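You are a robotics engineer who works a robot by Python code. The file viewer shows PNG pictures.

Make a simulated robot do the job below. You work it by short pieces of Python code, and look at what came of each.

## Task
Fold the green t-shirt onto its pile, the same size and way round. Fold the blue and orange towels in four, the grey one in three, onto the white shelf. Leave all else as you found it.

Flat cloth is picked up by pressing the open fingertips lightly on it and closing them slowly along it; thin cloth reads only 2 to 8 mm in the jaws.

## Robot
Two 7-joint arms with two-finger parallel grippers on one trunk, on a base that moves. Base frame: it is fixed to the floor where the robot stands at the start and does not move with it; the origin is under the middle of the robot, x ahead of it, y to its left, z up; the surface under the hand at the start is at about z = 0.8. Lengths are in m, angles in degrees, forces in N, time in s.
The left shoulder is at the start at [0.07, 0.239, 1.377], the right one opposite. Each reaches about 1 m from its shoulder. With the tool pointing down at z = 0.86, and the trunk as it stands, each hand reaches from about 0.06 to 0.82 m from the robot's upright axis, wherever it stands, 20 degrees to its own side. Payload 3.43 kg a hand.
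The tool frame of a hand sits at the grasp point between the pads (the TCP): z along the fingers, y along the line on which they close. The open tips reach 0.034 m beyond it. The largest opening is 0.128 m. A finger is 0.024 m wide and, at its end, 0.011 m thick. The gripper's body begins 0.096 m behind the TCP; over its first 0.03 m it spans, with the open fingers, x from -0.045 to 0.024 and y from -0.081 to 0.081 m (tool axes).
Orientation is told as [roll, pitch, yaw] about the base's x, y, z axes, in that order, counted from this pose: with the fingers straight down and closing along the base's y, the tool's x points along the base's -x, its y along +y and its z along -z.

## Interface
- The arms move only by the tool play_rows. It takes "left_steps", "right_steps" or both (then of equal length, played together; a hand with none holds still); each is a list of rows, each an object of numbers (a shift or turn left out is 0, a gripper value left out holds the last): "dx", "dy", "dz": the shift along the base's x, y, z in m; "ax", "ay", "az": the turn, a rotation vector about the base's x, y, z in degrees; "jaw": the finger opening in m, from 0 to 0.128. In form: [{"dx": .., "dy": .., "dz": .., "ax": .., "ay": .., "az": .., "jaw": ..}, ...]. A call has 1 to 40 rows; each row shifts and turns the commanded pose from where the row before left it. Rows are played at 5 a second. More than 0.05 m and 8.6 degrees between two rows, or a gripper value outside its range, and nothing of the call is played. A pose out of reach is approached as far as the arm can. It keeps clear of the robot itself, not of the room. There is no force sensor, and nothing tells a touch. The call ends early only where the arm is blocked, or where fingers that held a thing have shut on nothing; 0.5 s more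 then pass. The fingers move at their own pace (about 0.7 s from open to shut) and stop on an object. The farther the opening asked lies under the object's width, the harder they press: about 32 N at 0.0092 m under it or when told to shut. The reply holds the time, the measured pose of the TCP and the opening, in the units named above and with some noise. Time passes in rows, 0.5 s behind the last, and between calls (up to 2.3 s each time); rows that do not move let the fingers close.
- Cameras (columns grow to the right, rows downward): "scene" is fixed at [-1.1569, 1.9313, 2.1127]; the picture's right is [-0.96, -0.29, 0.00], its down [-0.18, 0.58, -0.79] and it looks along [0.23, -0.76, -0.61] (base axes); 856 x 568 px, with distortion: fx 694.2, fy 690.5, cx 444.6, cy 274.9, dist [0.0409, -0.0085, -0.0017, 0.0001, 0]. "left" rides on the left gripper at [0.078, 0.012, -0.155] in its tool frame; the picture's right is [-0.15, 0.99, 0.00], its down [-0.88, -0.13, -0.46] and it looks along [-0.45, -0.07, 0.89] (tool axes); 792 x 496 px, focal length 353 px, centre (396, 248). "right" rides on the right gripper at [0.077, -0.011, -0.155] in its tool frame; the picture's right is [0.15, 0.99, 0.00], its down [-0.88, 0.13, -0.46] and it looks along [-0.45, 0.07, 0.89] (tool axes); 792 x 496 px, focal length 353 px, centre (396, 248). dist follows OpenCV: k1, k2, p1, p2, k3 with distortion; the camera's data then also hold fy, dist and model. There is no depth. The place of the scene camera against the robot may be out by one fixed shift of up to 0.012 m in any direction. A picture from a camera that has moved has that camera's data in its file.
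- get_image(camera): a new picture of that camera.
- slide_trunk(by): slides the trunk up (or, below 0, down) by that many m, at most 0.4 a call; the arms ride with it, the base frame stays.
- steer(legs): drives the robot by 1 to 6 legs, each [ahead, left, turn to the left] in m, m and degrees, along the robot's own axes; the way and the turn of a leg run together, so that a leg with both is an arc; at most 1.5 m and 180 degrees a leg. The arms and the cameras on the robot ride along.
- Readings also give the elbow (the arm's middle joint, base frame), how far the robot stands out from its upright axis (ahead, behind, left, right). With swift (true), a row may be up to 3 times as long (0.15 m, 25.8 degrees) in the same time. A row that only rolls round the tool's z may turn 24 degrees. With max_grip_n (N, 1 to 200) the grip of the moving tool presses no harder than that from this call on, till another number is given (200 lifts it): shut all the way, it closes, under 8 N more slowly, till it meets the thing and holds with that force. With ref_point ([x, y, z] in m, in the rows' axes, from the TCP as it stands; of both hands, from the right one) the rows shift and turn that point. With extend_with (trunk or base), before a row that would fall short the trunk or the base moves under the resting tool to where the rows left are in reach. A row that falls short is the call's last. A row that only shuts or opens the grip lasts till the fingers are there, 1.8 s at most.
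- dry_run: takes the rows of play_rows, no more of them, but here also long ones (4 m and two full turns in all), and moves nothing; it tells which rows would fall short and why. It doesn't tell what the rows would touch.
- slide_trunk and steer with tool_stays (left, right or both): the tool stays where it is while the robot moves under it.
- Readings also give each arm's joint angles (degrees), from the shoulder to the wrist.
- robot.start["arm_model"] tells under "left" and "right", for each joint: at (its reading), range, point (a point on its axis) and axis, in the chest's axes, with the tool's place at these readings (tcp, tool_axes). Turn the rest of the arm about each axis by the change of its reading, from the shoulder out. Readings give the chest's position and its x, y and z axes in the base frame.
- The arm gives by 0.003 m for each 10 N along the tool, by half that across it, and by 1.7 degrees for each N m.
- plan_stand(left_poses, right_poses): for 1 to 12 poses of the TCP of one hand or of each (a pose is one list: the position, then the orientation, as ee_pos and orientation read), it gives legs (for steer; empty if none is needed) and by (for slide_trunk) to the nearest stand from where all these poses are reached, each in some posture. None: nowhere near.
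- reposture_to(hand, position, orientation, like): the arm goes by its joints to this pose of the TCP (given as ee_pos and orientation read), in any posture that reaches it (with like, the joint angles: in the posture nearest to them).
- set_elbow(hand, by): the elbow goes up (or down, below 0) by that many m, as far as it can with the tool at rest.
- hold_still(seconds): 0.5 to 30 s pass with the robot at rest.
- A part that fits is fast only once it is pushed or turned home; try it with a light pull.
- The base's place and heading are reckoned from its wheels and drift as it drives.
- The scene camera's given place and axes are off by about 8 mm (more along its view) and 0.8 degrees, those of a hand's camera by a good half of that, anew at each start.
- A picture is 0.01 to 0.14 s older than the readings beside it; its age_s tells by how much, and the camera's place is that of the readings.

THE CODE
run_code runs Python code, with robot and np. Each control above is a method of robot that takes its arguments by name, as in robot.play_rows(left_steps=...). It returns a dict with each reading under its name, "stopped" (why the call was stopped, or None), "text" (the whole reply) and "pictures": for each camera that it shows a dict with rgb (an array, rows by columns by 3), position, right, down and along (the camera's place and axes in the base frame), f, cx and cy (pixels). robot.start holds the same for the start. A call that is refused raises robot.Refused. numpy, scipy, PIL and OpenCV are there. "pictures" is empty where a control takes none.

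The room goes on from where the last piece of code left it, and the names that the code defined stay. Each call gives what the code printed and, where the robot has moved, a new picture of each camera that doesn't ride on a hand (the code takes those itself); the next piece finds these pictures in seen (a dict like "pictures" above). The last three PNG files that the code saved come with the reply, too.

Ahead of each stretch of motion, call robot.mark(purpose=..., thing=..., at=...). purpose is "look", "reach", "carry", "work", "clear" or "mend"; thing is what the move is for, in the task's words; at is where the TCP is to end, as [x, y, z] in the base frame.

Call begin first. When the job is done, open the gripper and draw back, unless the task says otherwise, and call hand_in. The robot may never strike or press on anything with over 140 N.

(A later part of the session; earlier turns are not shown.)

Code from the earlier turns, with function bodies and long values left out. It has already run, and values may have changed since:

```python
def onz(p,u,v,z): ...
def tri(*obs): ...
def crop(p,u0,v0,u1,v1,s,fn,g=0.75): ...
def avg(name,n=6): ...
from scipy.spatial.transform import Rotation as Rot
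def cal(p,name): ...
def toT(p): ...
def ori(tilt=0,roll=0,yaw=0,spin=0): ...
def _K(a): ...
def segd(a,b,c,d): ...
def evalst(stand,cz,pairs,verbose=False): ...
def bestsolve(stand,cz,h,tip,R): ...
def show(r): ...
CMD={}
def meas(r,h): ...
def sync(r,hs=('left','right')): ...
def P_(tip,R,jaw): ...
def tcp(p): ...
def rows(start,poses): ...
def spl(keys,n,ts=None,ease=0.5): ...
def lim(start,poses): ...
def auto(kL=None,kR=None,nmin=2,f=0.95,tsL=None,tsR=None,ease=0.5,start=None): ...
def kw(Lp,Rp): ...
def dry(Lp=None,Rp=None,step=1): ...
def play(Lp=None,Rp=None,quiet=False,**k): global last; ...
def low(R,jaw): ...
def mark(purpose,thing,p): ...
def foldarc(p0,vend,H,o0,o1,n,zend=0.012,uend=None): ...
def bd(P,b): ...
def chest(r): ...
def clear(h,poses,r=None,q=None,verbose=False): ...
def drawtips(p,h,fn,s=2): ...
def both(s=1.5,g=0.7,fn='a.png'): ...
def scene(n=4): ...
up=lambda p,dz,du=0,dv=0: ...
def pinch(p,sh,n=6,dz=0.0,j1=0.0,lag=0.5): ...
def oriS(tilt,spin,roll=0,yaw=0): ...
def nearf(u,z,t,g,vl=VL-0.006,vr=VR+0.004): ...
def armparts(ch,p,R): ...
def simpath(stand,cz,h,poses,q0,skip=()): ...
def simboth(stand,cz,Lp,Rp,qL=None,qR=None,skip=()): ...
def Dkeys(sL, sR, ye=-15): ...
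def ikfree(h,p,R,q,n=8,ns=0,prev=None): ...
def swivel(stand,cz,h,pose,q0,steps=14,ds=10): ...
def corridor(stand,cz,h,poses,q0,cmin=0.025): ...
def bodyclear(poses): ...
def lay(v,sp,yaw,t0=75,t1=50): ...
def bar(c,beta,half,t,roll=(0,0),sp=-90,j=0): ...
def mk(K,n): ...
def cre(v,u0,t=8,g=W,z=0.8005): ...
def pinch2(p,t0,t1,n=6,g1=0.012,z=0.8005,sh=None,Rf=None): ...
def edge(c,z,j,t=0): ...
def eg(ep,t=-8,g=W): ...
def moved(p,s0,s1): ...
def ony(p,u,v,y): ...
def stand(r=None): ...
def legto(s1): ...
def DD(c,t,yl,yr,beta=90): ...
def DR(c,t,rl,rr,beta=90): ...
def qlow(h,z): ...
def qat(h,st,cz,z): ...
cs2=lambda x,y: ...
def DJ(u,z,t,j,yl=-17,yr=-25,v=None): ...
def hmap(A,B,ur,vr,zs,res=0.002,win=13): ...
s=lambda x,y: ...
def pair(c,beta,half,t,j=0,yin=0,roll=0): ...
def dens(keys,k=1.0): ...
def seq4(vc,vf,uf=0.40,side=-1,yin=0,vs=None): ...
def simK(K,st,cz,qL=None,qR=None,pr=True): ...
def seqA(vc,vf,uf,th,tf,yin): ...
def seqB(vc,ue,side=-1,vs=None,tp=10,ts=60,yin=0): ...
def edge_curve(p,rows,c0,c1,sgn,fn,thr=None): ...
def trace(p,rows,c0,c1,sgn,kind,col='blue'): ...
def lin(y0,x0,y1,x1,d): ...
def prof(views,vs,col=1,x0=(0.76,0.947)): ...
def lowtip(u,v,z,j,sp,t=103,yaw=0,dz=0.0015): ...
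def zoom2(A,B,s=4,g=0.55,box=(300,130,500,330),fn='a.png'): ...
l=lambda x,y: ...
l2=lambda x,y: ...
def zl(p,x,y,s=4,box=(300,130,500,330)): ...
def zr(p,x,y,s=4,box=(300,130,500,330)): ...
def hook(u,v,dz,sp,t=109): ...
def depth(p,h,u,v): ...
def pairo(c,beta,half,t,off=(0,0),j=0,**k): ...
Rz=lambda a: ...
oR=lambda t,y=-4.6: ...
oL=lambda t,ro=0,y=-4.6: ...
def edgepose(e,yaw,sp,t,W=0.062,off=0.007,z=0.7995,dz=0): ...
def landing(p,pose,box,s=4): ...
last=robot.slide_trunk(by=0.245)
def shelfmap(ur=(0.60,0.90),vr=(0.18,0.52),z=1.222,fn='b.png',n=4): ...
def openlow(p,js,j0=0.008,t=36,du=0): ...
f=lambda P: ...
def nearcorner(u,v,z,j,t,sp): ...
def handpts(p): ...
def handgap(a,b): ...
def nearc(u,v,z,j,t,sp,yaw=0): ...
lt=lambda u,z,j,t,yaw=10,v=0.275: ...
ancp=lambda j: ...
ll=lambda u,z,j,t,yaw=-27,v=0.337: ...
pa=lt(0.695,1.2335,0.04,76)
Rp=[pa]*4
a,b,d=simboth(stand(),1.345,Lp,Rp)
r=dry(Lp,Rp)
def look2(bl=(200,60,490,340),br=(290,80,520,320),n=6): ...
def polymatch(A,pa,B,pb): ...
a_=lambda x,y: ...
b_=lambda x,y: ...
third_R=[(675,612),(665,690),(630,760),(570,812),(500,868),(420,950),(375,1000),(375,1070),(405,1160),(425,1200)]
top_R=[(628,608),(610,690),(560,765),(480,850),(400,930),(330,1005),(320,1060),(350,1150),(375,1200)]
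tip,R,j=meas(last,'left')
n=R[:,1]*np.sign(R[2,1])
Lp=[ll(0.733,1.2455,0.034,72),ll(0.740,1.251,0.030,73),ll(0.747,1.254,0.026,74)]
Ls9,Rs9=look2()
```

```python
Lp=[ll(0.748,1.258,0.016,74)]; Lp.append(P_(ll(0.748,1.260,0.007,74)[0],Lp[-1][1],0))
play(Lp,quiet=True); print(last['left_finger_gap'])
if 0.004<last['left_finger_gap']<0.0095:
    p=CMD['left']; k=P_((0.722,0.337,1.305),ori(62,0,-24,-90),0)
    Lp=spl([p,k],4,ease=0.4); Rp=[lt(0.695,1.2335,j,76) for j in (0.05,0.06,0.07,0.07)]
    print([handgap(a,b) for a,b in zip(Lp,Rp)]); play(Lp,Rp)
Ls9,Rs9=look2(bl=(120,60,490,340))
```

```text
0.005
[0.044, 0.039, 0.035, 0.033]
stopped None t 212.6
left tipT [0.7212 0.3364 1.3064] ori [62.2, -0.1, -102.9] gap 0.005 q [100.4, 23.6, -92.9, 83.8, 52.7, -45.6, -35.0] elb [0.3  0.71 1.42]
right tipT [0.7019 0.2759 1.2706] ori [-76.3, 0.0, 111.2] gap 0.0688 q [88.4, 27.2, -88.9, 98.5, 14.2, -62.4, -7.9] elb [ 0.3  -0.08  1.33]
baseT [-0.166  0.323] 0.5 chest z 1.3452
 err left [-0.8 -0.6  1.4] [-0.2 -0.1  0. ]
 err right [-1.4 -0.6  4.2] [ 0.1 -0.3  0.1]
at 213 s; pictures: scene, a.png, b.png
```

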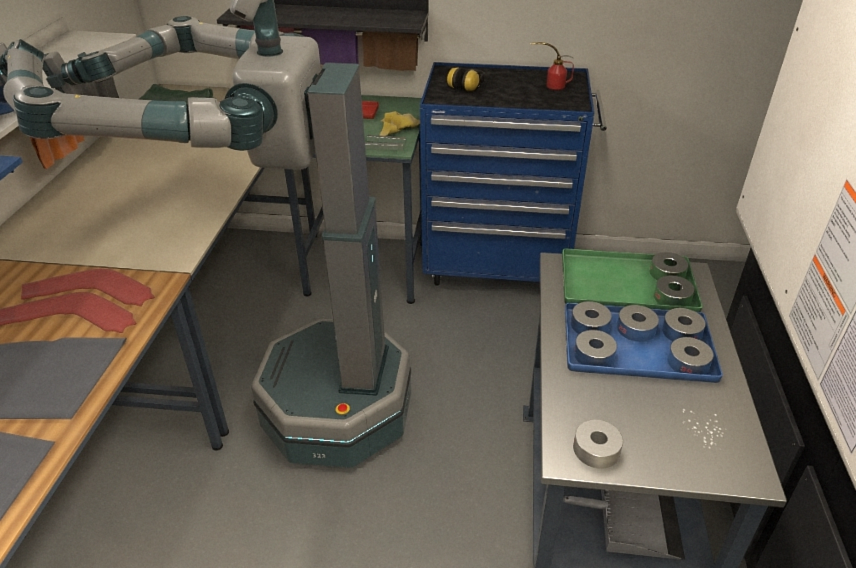

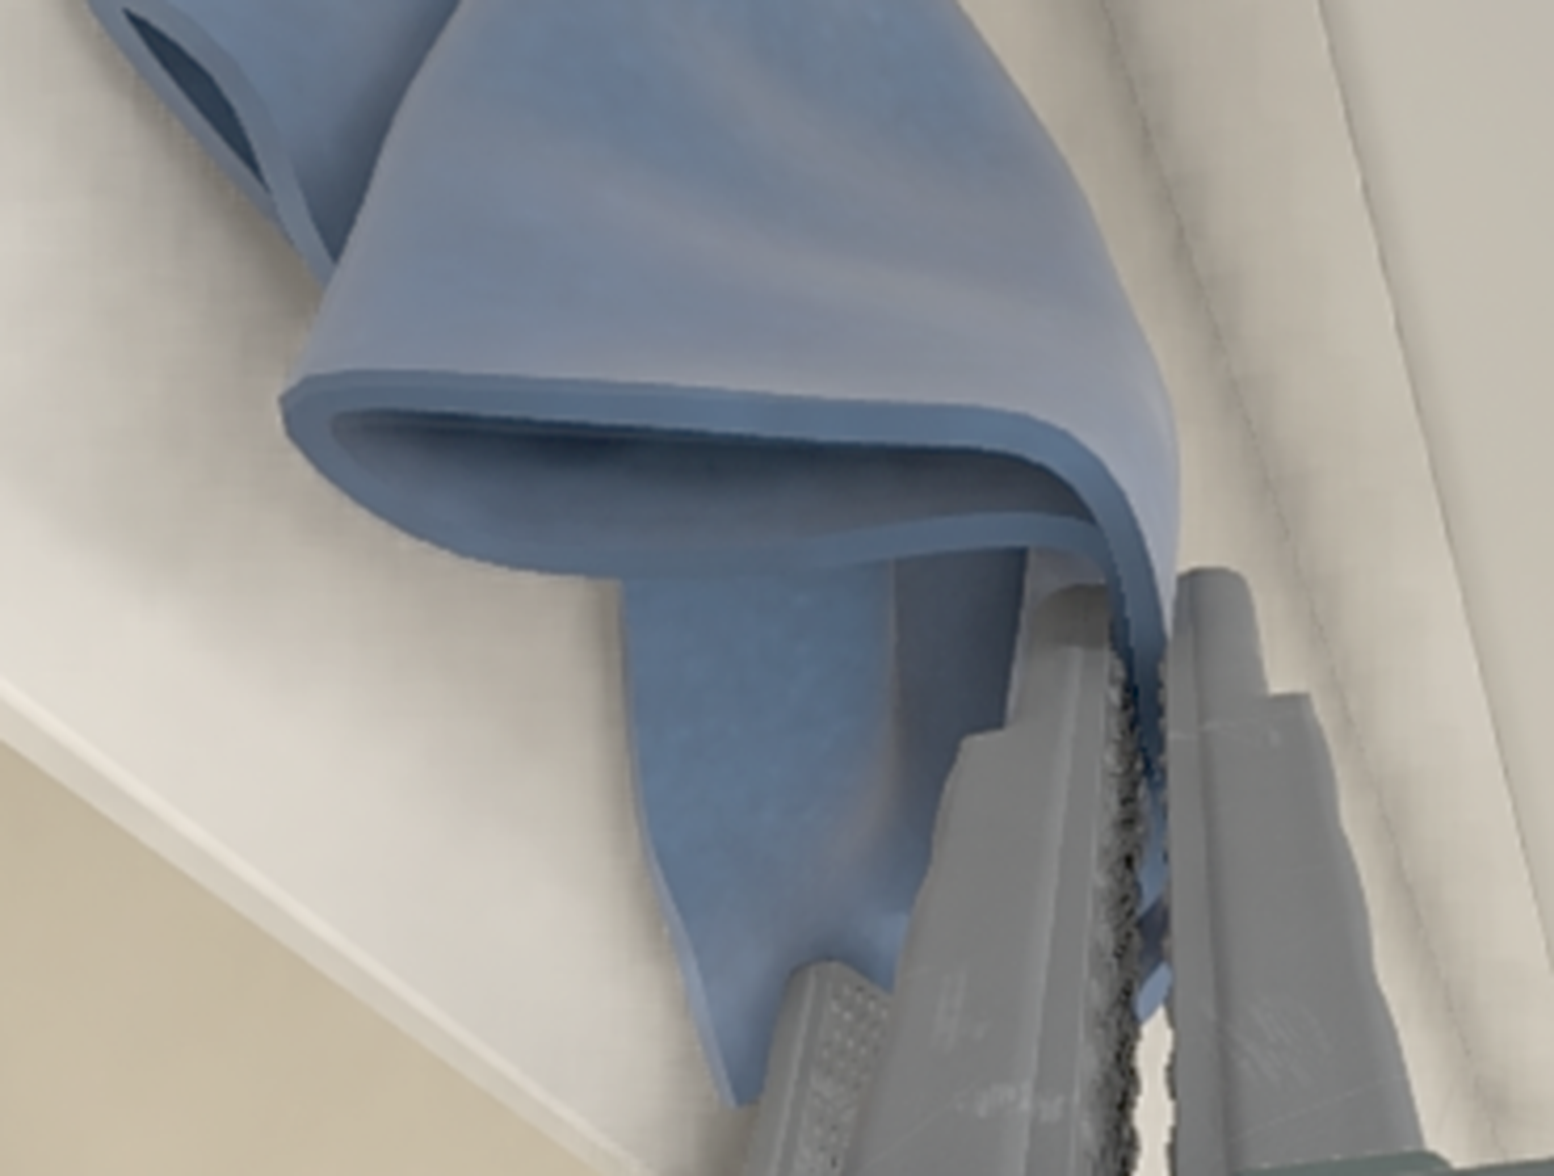

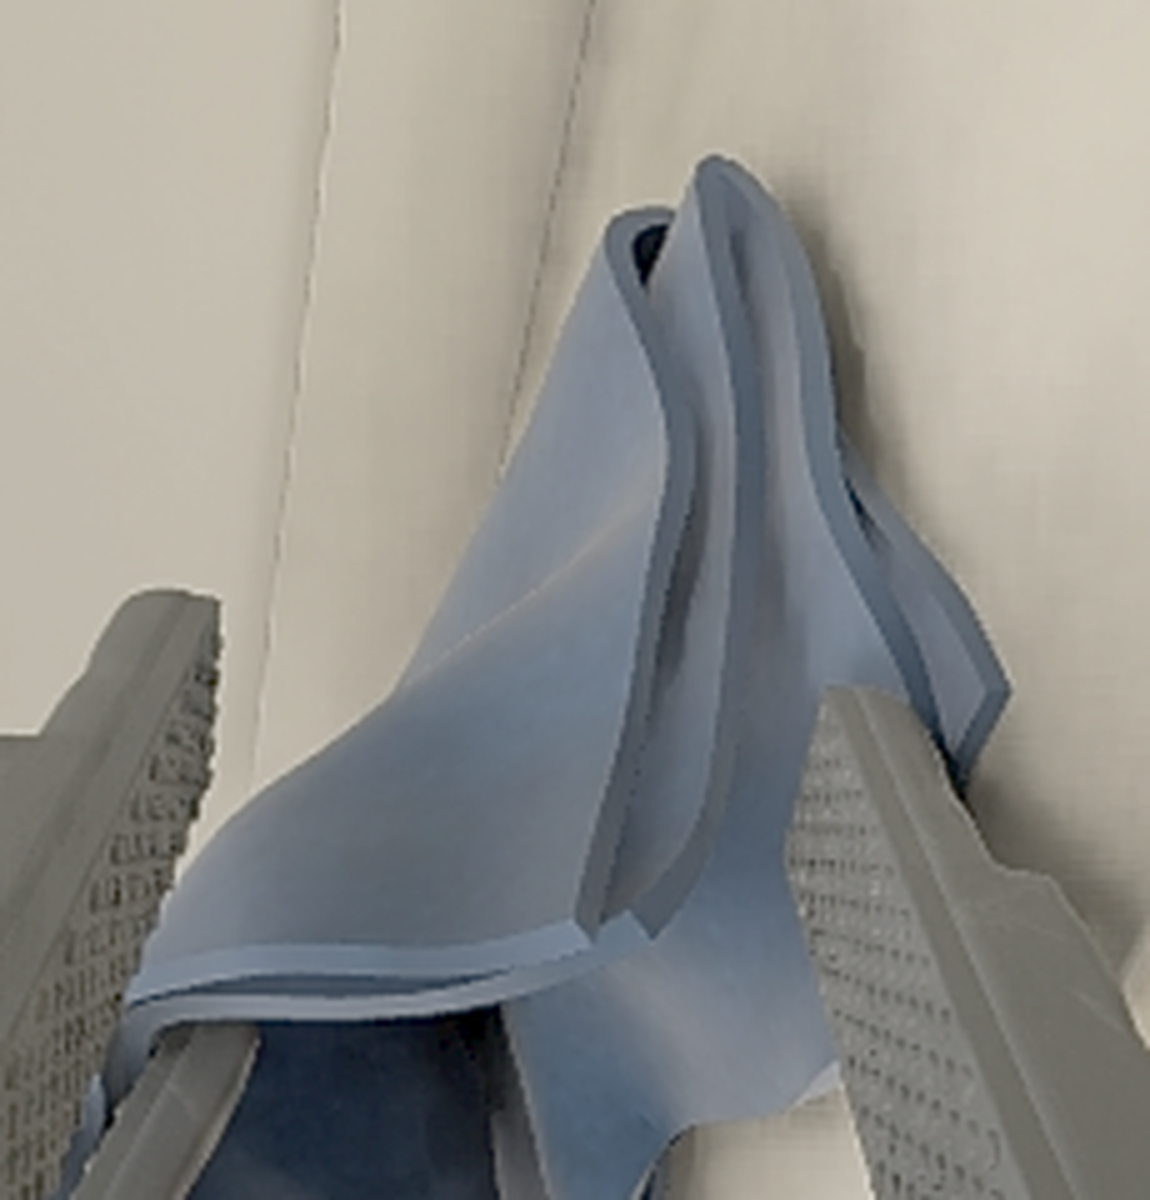

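```python
crop(Ls9,60,0,520,360,3,'a.png',0.55); crop(Rs9,250,70,560,400,3.6,'b.png',0.5)
S=scene(8); crop(S,0,70,70,150,11,'c.png',0.7)
a_=lambda x,y:(Ls9,120+(x+.5)/4.2-.5,60+(y+.5)/4.2-.5); b_=lambda x,y:(Rs9,290+(x+.5)/5-.5,80+(y+.5)/5-.5)
for x,y in((95,5),(330,270),(622,590),(640,830),(740,1100)): print(onz(*a_(x,y),1.224).round(3))
print('ridge',[onz(*a_(890,y),z).round(3) for y in (570,750) for z in (1.23,1.245)])
```

```text
[0.707 0.444 1.224]
[0.708 0.411 1.224]
[0.711 0.353 1.224]
[0.686 0.325 1.224]
[0.665 0.274 1.224]
ridge [array([0.754, 0.316, 1.23 ]), array([0.741, 0.329, 1.245]), array([0.73 , 0.292, 1.23 ]), array([0.719, 0.307, 1.245])]
at 213 s; pictures: a.png, b.png, c.png
```

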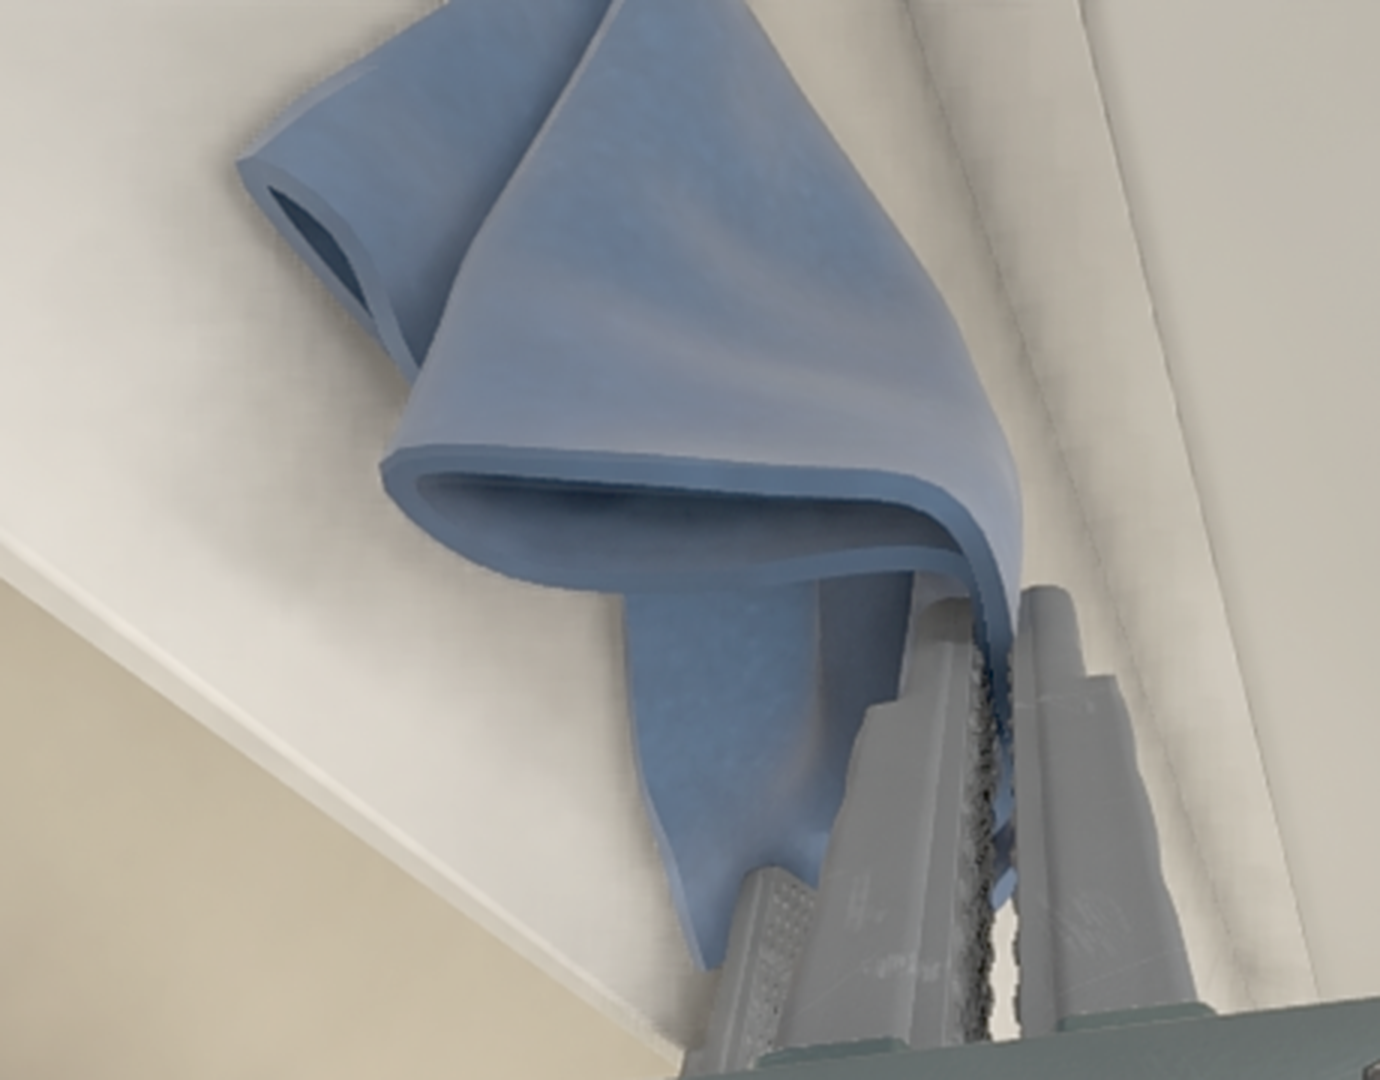

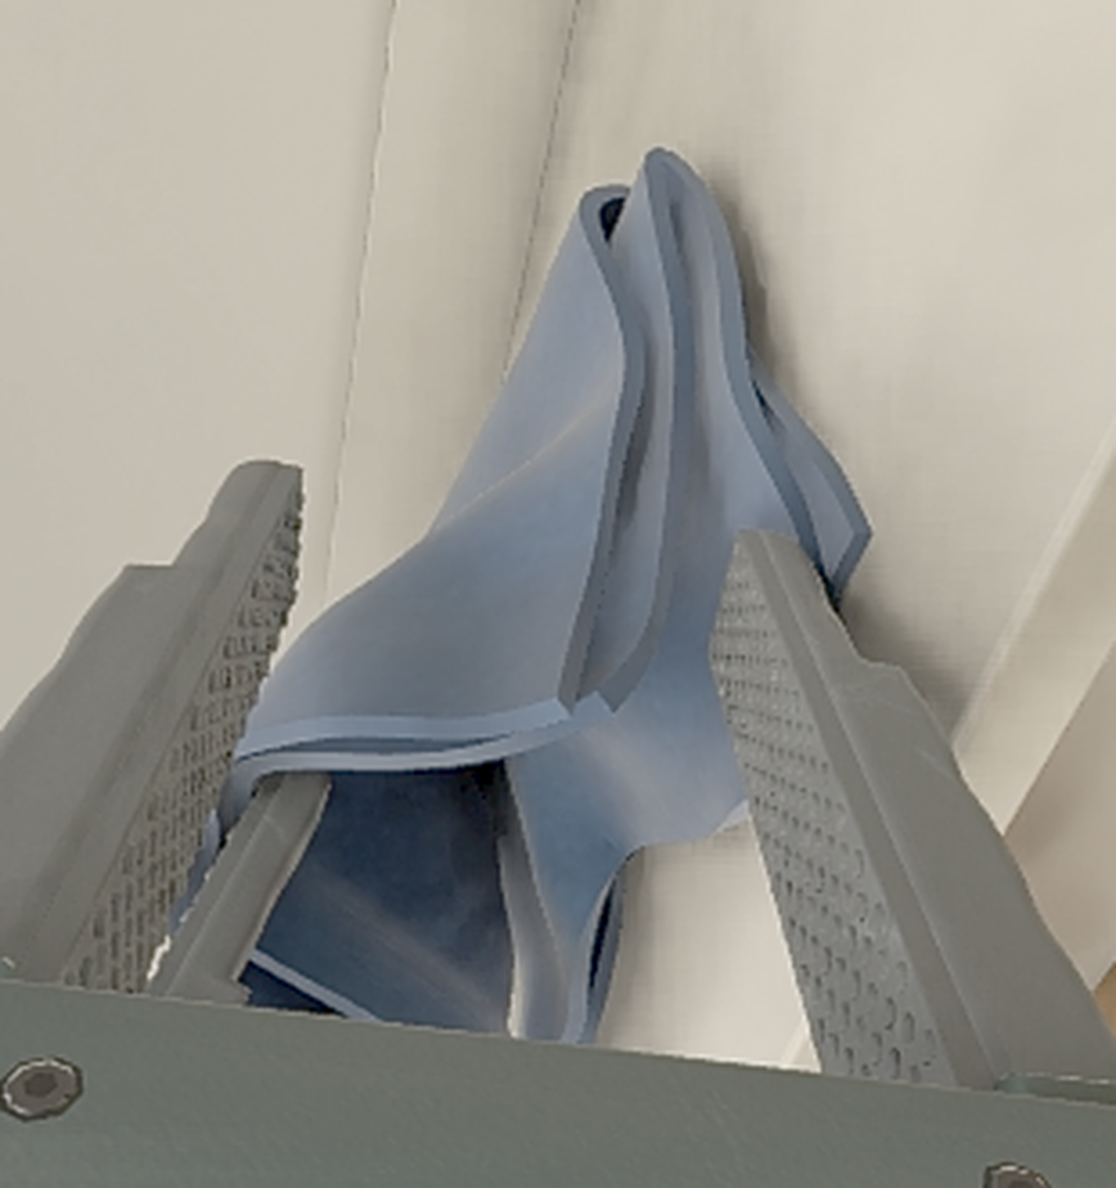

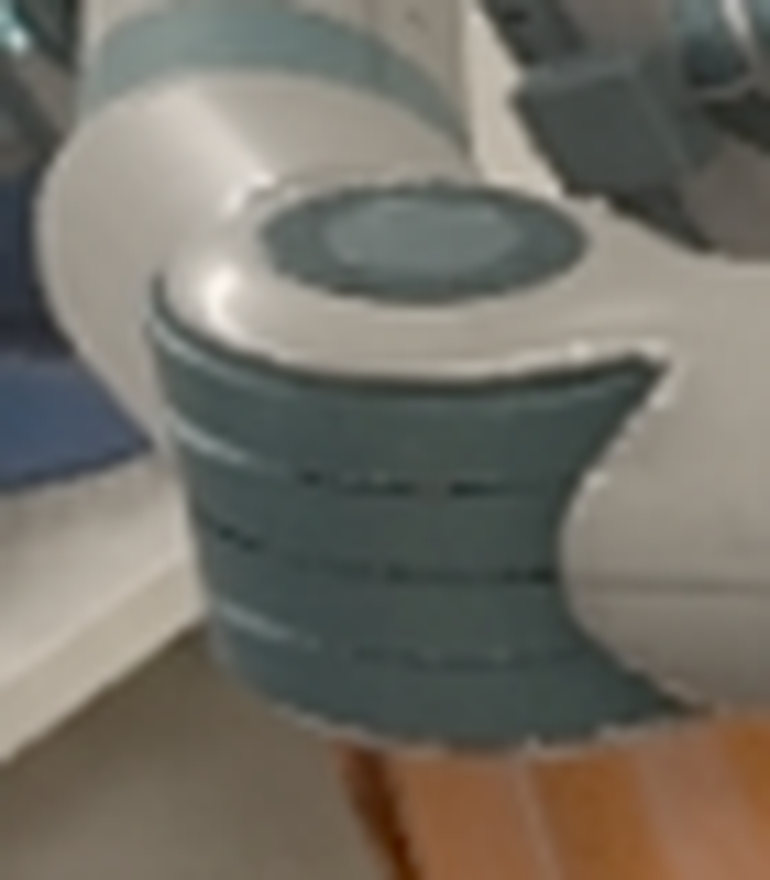

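```python
print('corner',tri(b_(585,930),a_(1150,1000)),tri(b_(640,925),a_(1150,1000)))
for x,y in ((640,925),(705,830),(735,650),(745,450),(712,170)):
    print((x,y),[ony(*b_(x,y),v).round(3) for v in ((0.28,0.29,0.30) if y>800 else (0.265,0.275,0.285) if y>600 else (0.24,0.25,0.26))])
crop(Ls9,340,230,440,340,9,'a.png',0.5)
```

```text
corner (array([0.6871, 0.2827, 1.281 ]), [0.0169, 0.0169]) (array([0.6868, 0.2801, 1.2775]), [0.0193, 0.0193])
(640, 925) [array([0.672, 0.28 , 1.264]), array([0.683, 0.29 , 1.258]), array([0.695, 0.3  , 1.253])]
(705, 830) [array([0.689, 0.28 , 1.252]), array([0.702, 0.29 , 1.245]), array([0.715, 0.3  , 1.239])]
(735, 650) [array([0.704, 0.265, 1.247]), array([0.72 , 0.275, 1.239]), array([0.737, 0.285, 1.231])]
(745, 450) [array([0.704, 0.24 , 1.253]), array([0.726, 0.25 , 1.243]), array([0.748, 0.26 , 1.233])]
(712, 170) [array([0.806, 0.24 , 1.226]), array([0.841, 0.25 , 1.213]), array([0.877, 0.26 , 1.199])]
at 213 s; pictures: a.png
```

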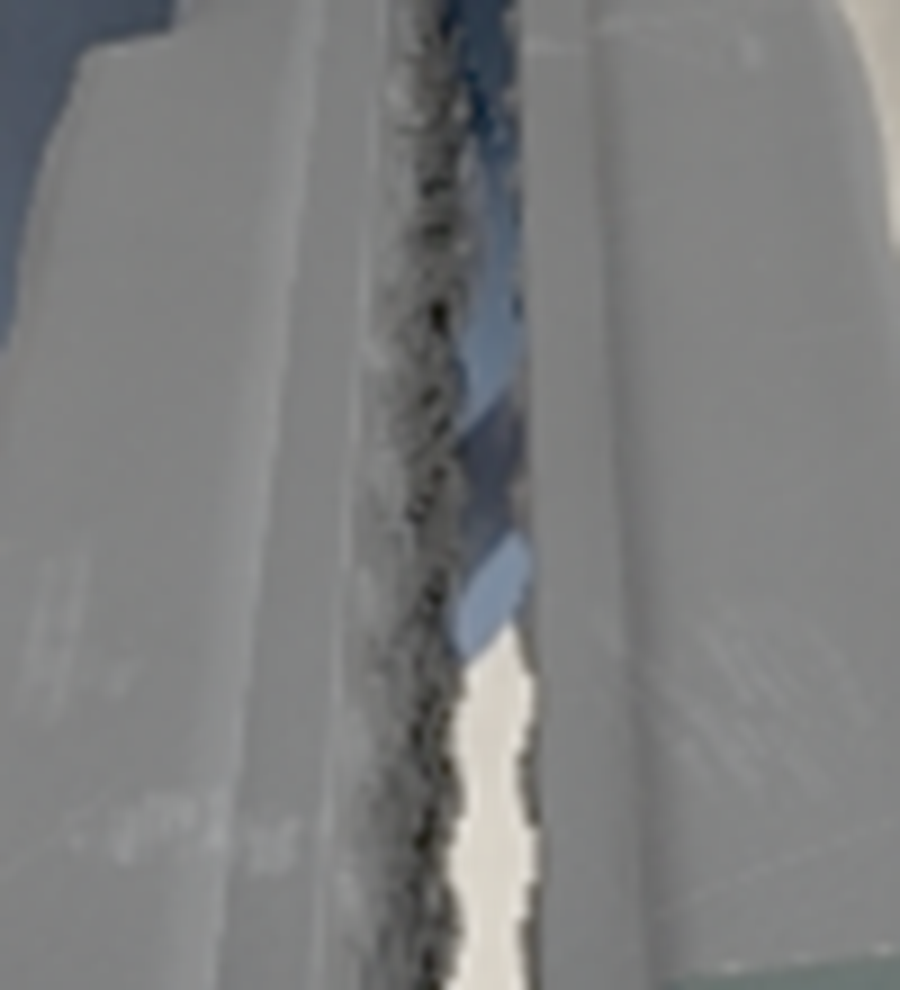

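```python
def rollz(R,a): return Rot.from_rotvec(R[:,2]*np.radians(a)).as_matrix()@R
Rr=rollz(ori(70,0,12,90),40); n=Rr[:,1]*np.sign(Rr[2,1]); print(n)
k1=up(lt(0.688,1.243,0.06,75),0); k2=P_((0.672,0.292,1.266),Rr,0.045)
_,Rp=auto(None,[k1,k2],tsR=[0,1,6],ease=0.2)
print(len(Rp),[handgap(CMD['left'],b) for b in Rp],handgap(CMD['left'],up(k2,0,0.04,0.008)),bodyclear(Rp+[up(k2,0,0.04)]))
b=simpath(stand(),1.345,'right',Rp,last['right_joint angles']); print(b[:2]); r=dry(None,Rp)
if 'every row' in r['text'] and min(handgap(CMD['left'],b) for b in Rp)>0.012 and n[1]<0:
    Rs_old=Rs9; mark('mend','blue towel',up(k2,0,0.04)); play(None,Rp); La,Ra=look2(bl=(120,60,490,340),br=(270,60,530,320))
```

```text
[ 0.3899203  -0.57426775  0.71984631]
9 [0.034, 0.037, 0.039, 0.041, 0.043, 0.045, 0.046, 0.041, 0.035] 0.012 (0.077, 'hand', 'white')
((44, 4, 5), (0.081, 'hand', 'white', 0))
every row is in reach
stopped None t 215.4
left tipT [0.7216 0.3368 1.3069] ori [62.2, -0.2, -102.9] gap 0.005 q [100.6, 23.6, -92.8, 83.7, 53.1, -45.7, -35.2] elb [0.3  0.71 1.42]
right tipT [0.6708 0.2911 1.2668] ori [-64.7, -37.3, 97.1] gap 0.0438 q [81.2, 26.0, -75.0, 102.6, 21.1, -70.0, 18.1] elb [ 0.3  -0.07  1.29]
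baseT [-0.166  0.323] 0.5 chest z 1.3437
 err left [-0.4 -0.2  1.9] [-0.3 -0.1  0. ]
 err right [-1.2 -0.9  0.8] [ 0.1 -0.1 -0.1]
at 215 s; pictures: scene, a.png, b.png
```

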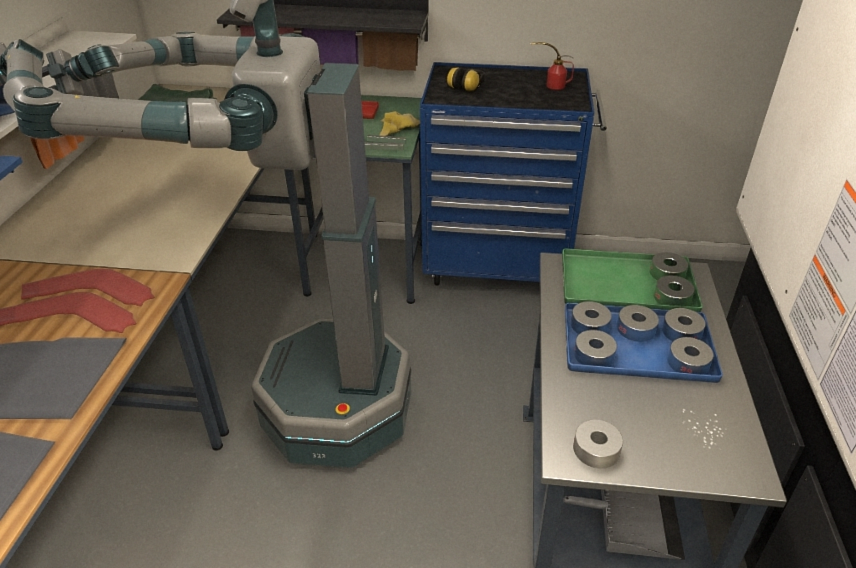

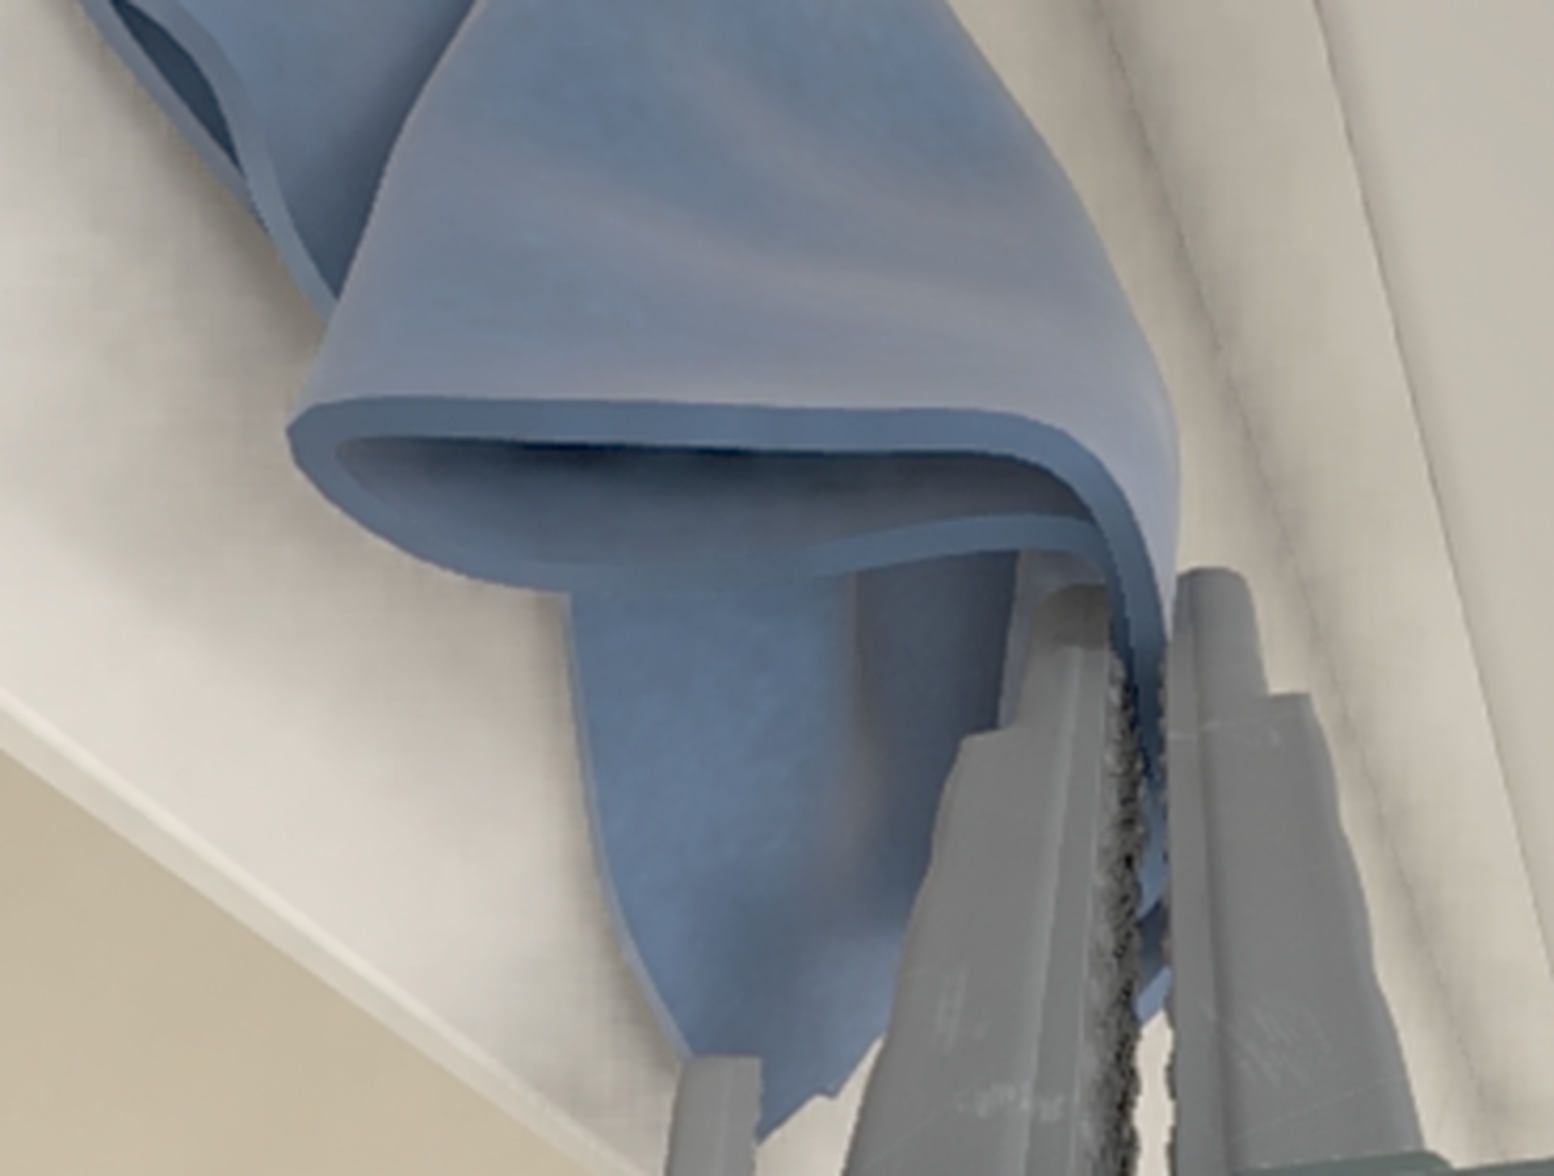

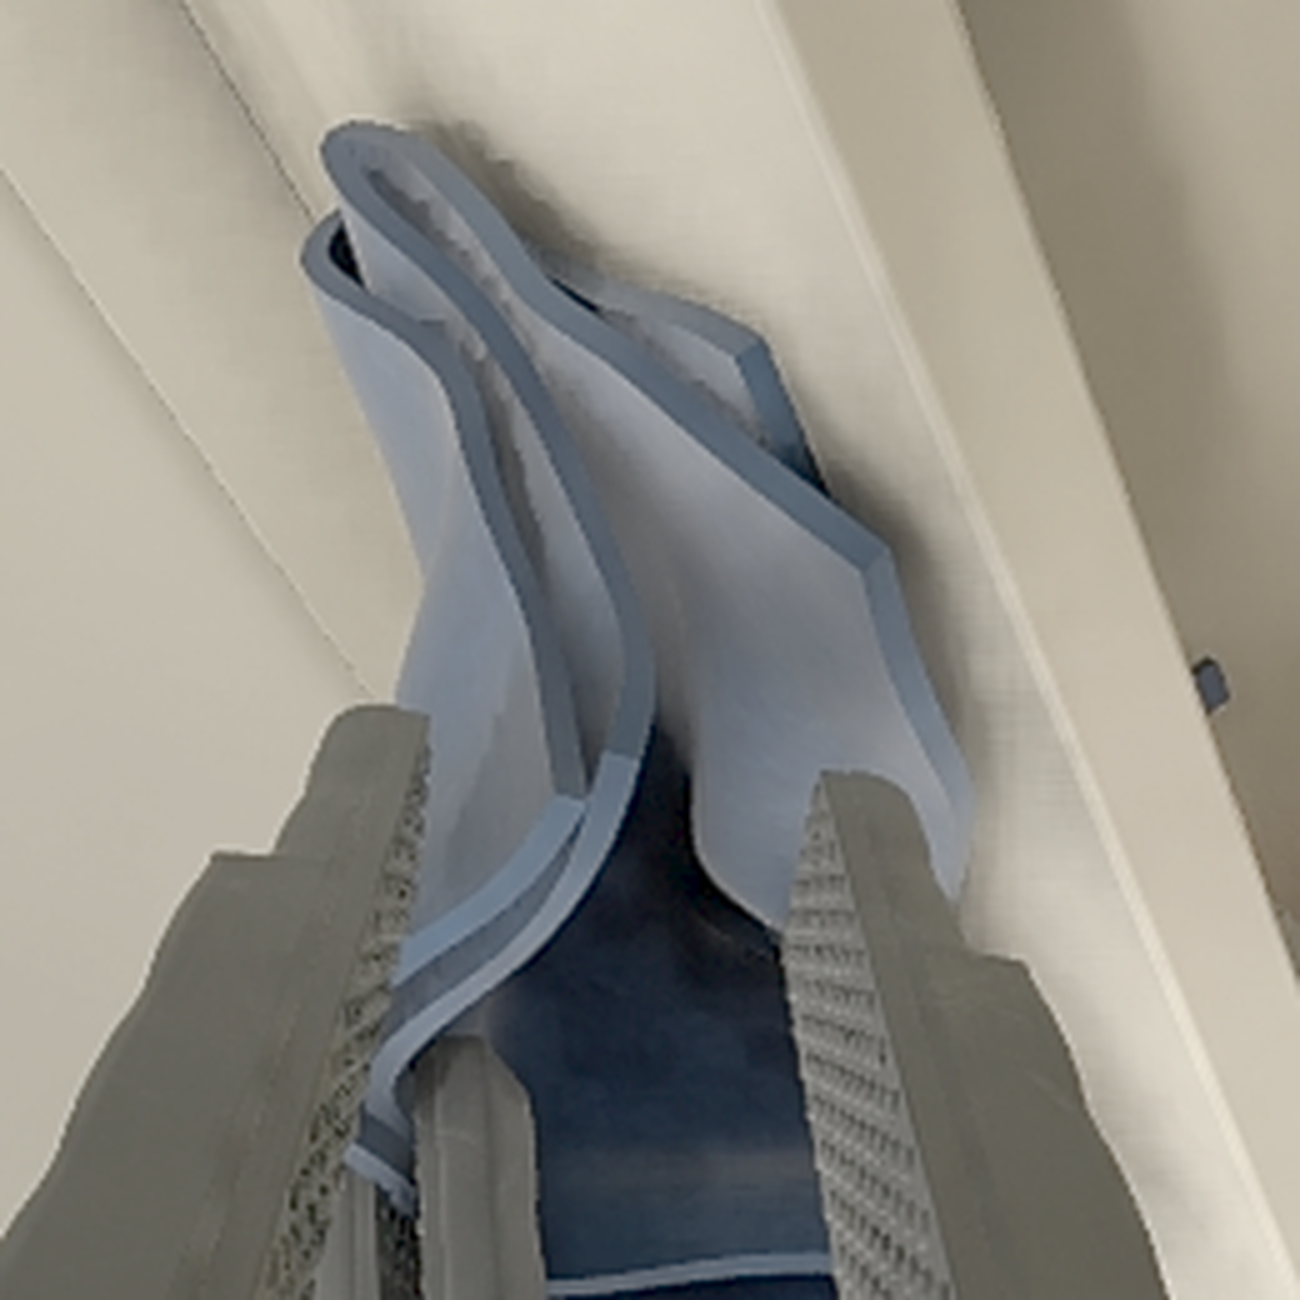

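```python
c_=lambda x,y:(Ra,270+(x+.5)/5-.5,60+(y+.5)/5-.5); b_=lambda x,y:(Rs_old,290+(x+.5)/5-.5,80+(y+.5)/5-.5)
tip,R,j=meas(last,'right'); n=R[:,1]*np.sign(R[2,1])
for nm,P in (('top',tri(c_(570,798),b_(585,930))),('third',tri(c_(620,757),b_(642,925))),('fold',tri(c_(325,145),b_(705,163)))):
    d=P[0]-tip; print(nm,P,'tool x,n,z',round(d@R[:,0],4),round(d@n,4),round(d@R[:,2],4))
print(polymatch(c_,[(600,850),(520,950),(430,1025)],b_,[(642,925),(590,962),(500,990),(400,1008),(250,1010),(160,1015)]))
print(polymatch(c_,[(640,690),(600,540),(500,350)],b_,[(642,925),(700,850),(728,740),(745,560),(745,400),(720,250)]))
print(R[:,0],R[:,2])
```

```text
top (array([0.6742, 0.284 , 1.2694]), [0.0011, 0.0011]) tool x,n,z 0.0039 0.0073 0.0009
third (array([0.677 , 0.2853, 1.2617]), [0.0008, 0.0008]) tool x,n,z 0.0074 0.0021 0.0063
fold (array([0.7806, 0.2314, 1.2362]), [0.0009, 0.0009]) tool x,n,z 0.0599 0.055 0.0997
[[6.8400e-01 2.9920e-01 1.2693e+00 0.0000e+00]
 [6.8560e-01 3.0510e-01 1.2847e+00 0.0000e+00]
 [6.8830e-01 3.0790e-01 1.2995e+00 2.0000e-04]]
[[0.6861 0.2852 1.2543 0.    ]
 [0.7024 0.2734 1.2459 0.    ]
 [0.7369 0.2572 1.2375 0.    ]]
[-0.05548942 -0.79353575 -0.6059884 ] [ 0.91994536  0.19527745 -0.33995185]
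at 215 s; pictures: none, as the robot has not moved
```

```python
p=CMD['right']; dv=0.026*R[:,2]+0.004*n+0.002*R[:,0]+[0.001,0.001,0.001]
Rp=[P_(p[0]+dv*0.5,p[1],0.038),P_(p[0]+dv,p[1],0.030),P_(p[0]+dv,p[1],0.016),P_(p[0]+dv,p[1],0)]
print([handgap(CMD['left'],b) for b in Rp]); play(None,Rp); La,Ra=look2(bl=(120,60,490,340),br=(270,60,530,320))
```

```text
[0.028, 0.021, 0.021, 0.021]
stopped None t 221.9
left tipT [0.7217 0.3369 1.3067] ori [62.1, -0.2, -102.9] gap 0.005 q [100.6, 23.6, -92.8, 83.7, 53.1, -45.7, -35.2] elb [0.3  0.71 1.42]
right tipT [0.6978 0.2932 1.2609] ori [-64.5, -37.3, 97.1] gap 0.0068 q [81.0, 24.5, -74.8, 96.8, 21.3, -66.1, 16.2] elb [ 0.3  -0.06  1.29]
baseT [-0.166  0.323] 0.5 chest z 1.3437
 err left [-0.3 -0.1  1.7] [-0.2 -0.   0. ]
 err right [-0.6 -0.9  1. ] [0.1 0.1 0.1]
at 222 s; pictures: scene, a.png, b.png
```

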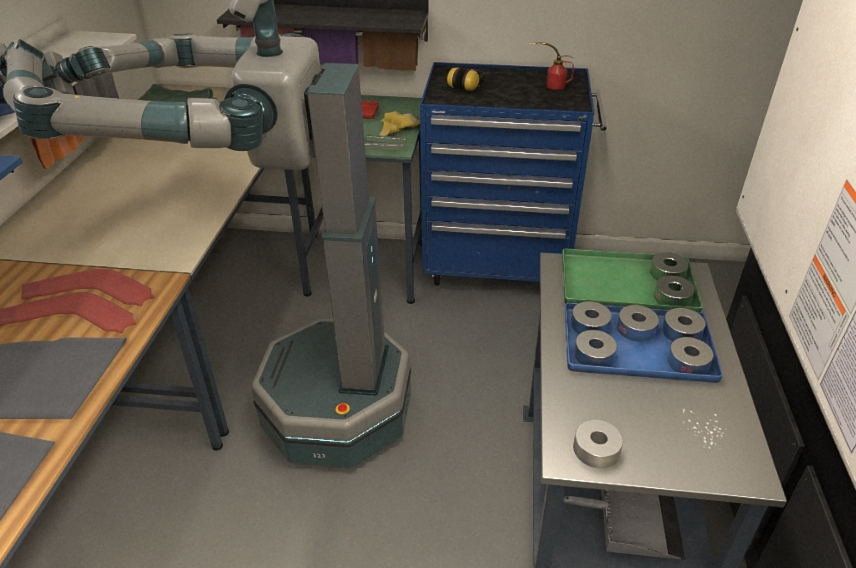

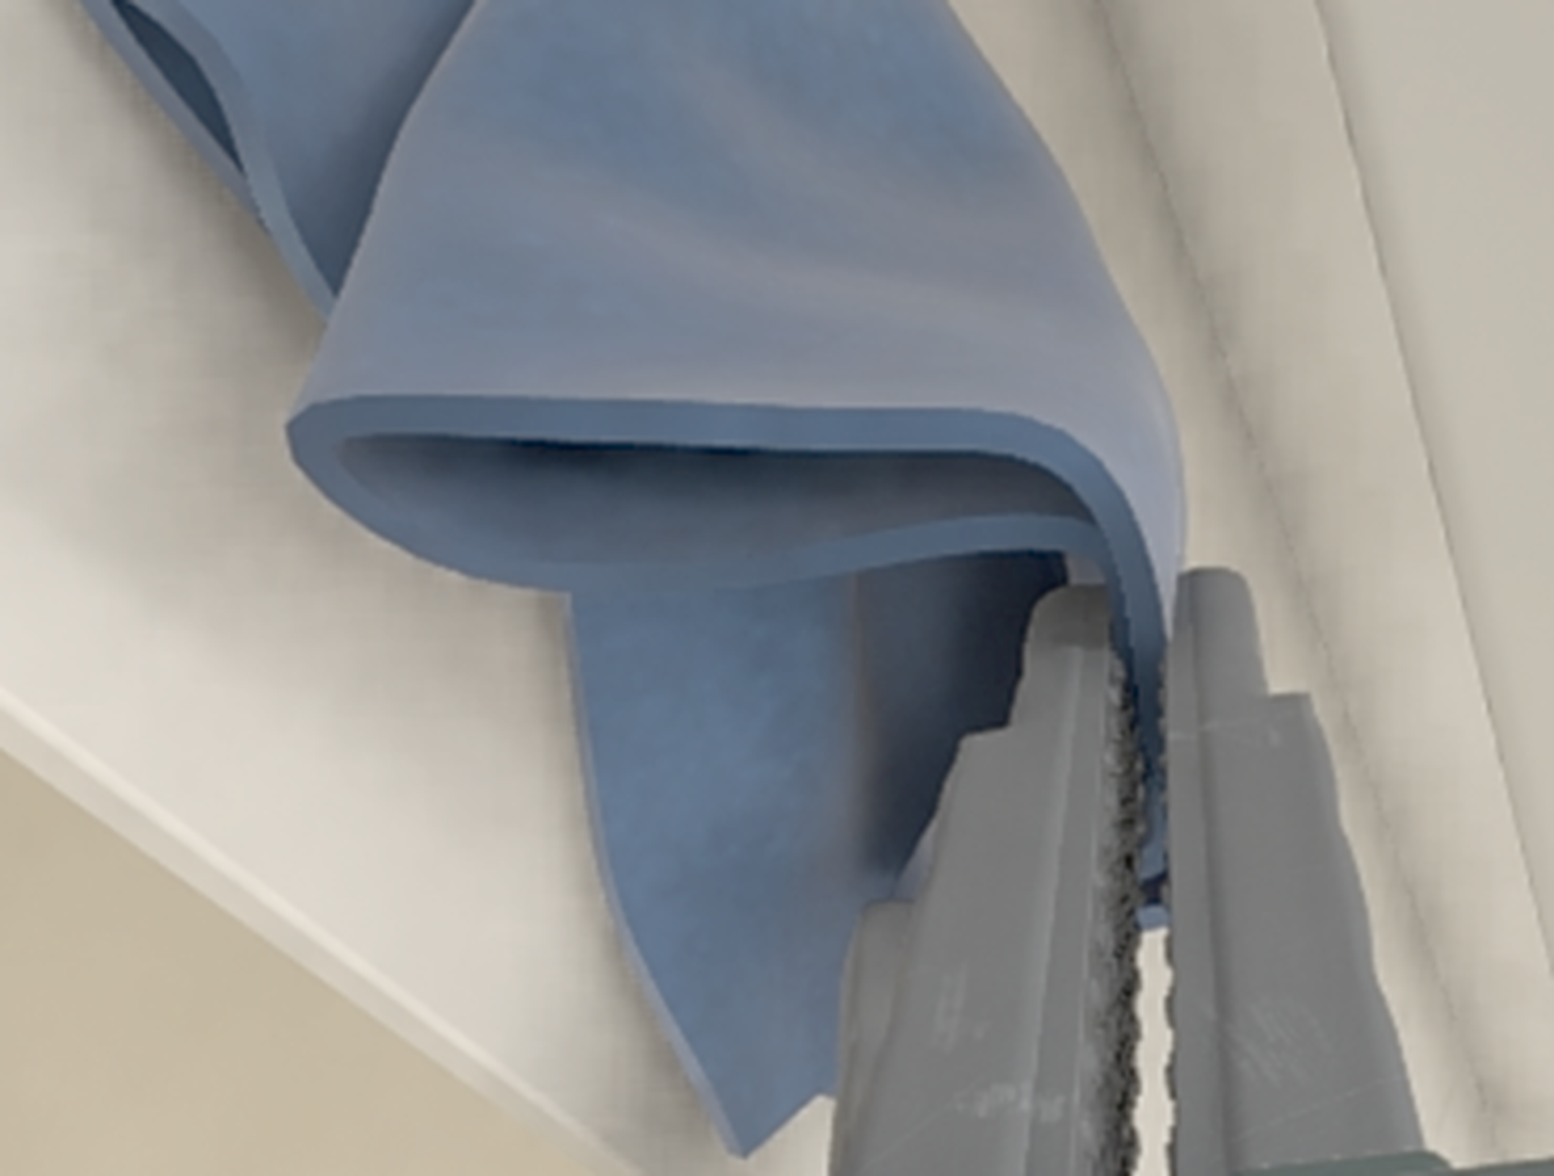

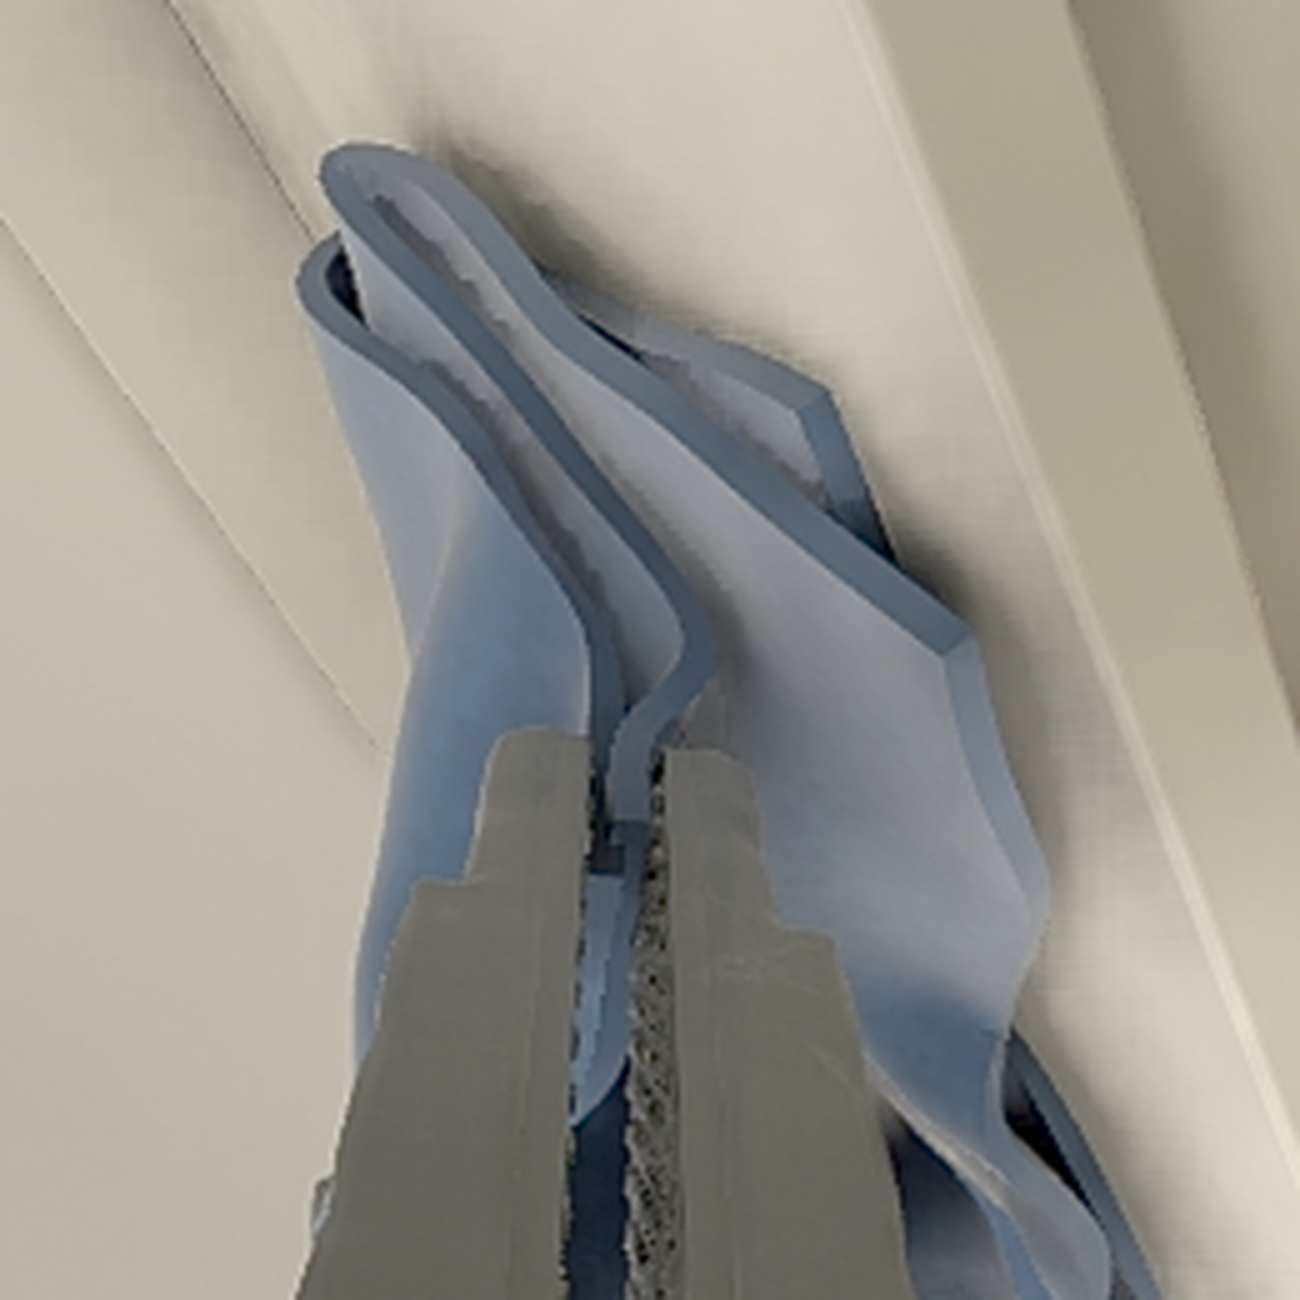

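```python
kR=[P_((0.708,0.278,1.28),rollz(ori(65,0,7,90),18),0),P_((0.712,0.268,1.287),ori(62,0,0,90),0)]
Rp=spl([CMD['right']]+kR,7,ease=0.2)
Lp=[up(CMD['left'],-0.004,0.002)]*1+spl([P_((0.726,0.338,1.30),CMD['left'][1],0.022),P_((0.736,0.37,1.291),ori(62,0,-15,-90),0.03),P_((0.740,0.437,1.287),ori(62,0,0,-90),0.032)],6,ease=0.3)
print(lim(CMD['left'],Lp),lim(CMD['right'],Rp),[handgap(a,b) for a,b in zip(Lp,Rp)]); a,b,d=simboth(stand(),1.344,Lp,Rp); print(a[:2],b[:2],d)
r=dry(Lp,Rp)
if 'every row' in r['text'] and max(lim(CMD['right'],Rp))<1:
    mark('mend','blue towel',Lp[-1]); play(Lp,Rp); La,Ra=look2(bl=(200,90,520,340),br=(290,90,560,330))
```

```text
(np.float64(0.34500676886551024), np.float64(0.5271317829457364)) (np.float64(0.15836099187087244), np.float64(0.6835239842034846)) [0.022, 0.03, 0.037, 0.047, 0.058, 0.067, 0.069]
((45, 2, 1), (0.077, 'body', 'white', 2)) ((42, 6, 6), (0.085, 'hand', 'white', 0)) 0.081
every row is in reach
stopped None t 224.8
left tipT [0.7398 0.437  1.2884] ori [61.8, 0.0, -79.1] gap 0.0312 q [99.7, 24.3, -94.0, 85.0, 40.5, -64.2, -15.9] elb [0.3  0.71 1.41]
right tipT [0.7102 0.2669 1.2883] ori [-61.7, 0.1, 101.0] gap 0.0068 q [95.7, 20.8, -87.0, 89.1, 36.2, -74.2, -14.9] elb [ 0.31 -0.03  1.39]
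baseT [-0.166  0.323] 0.5 chest z 1.3443
 err left [-0.2  0.   1.4] [ 0.   0.2 -0.2]
 err right [-1.8 -1.1  1.3] [-0.1  0.3 -0.1]
at 225 s; pictures: scene, a.png, b.png
```

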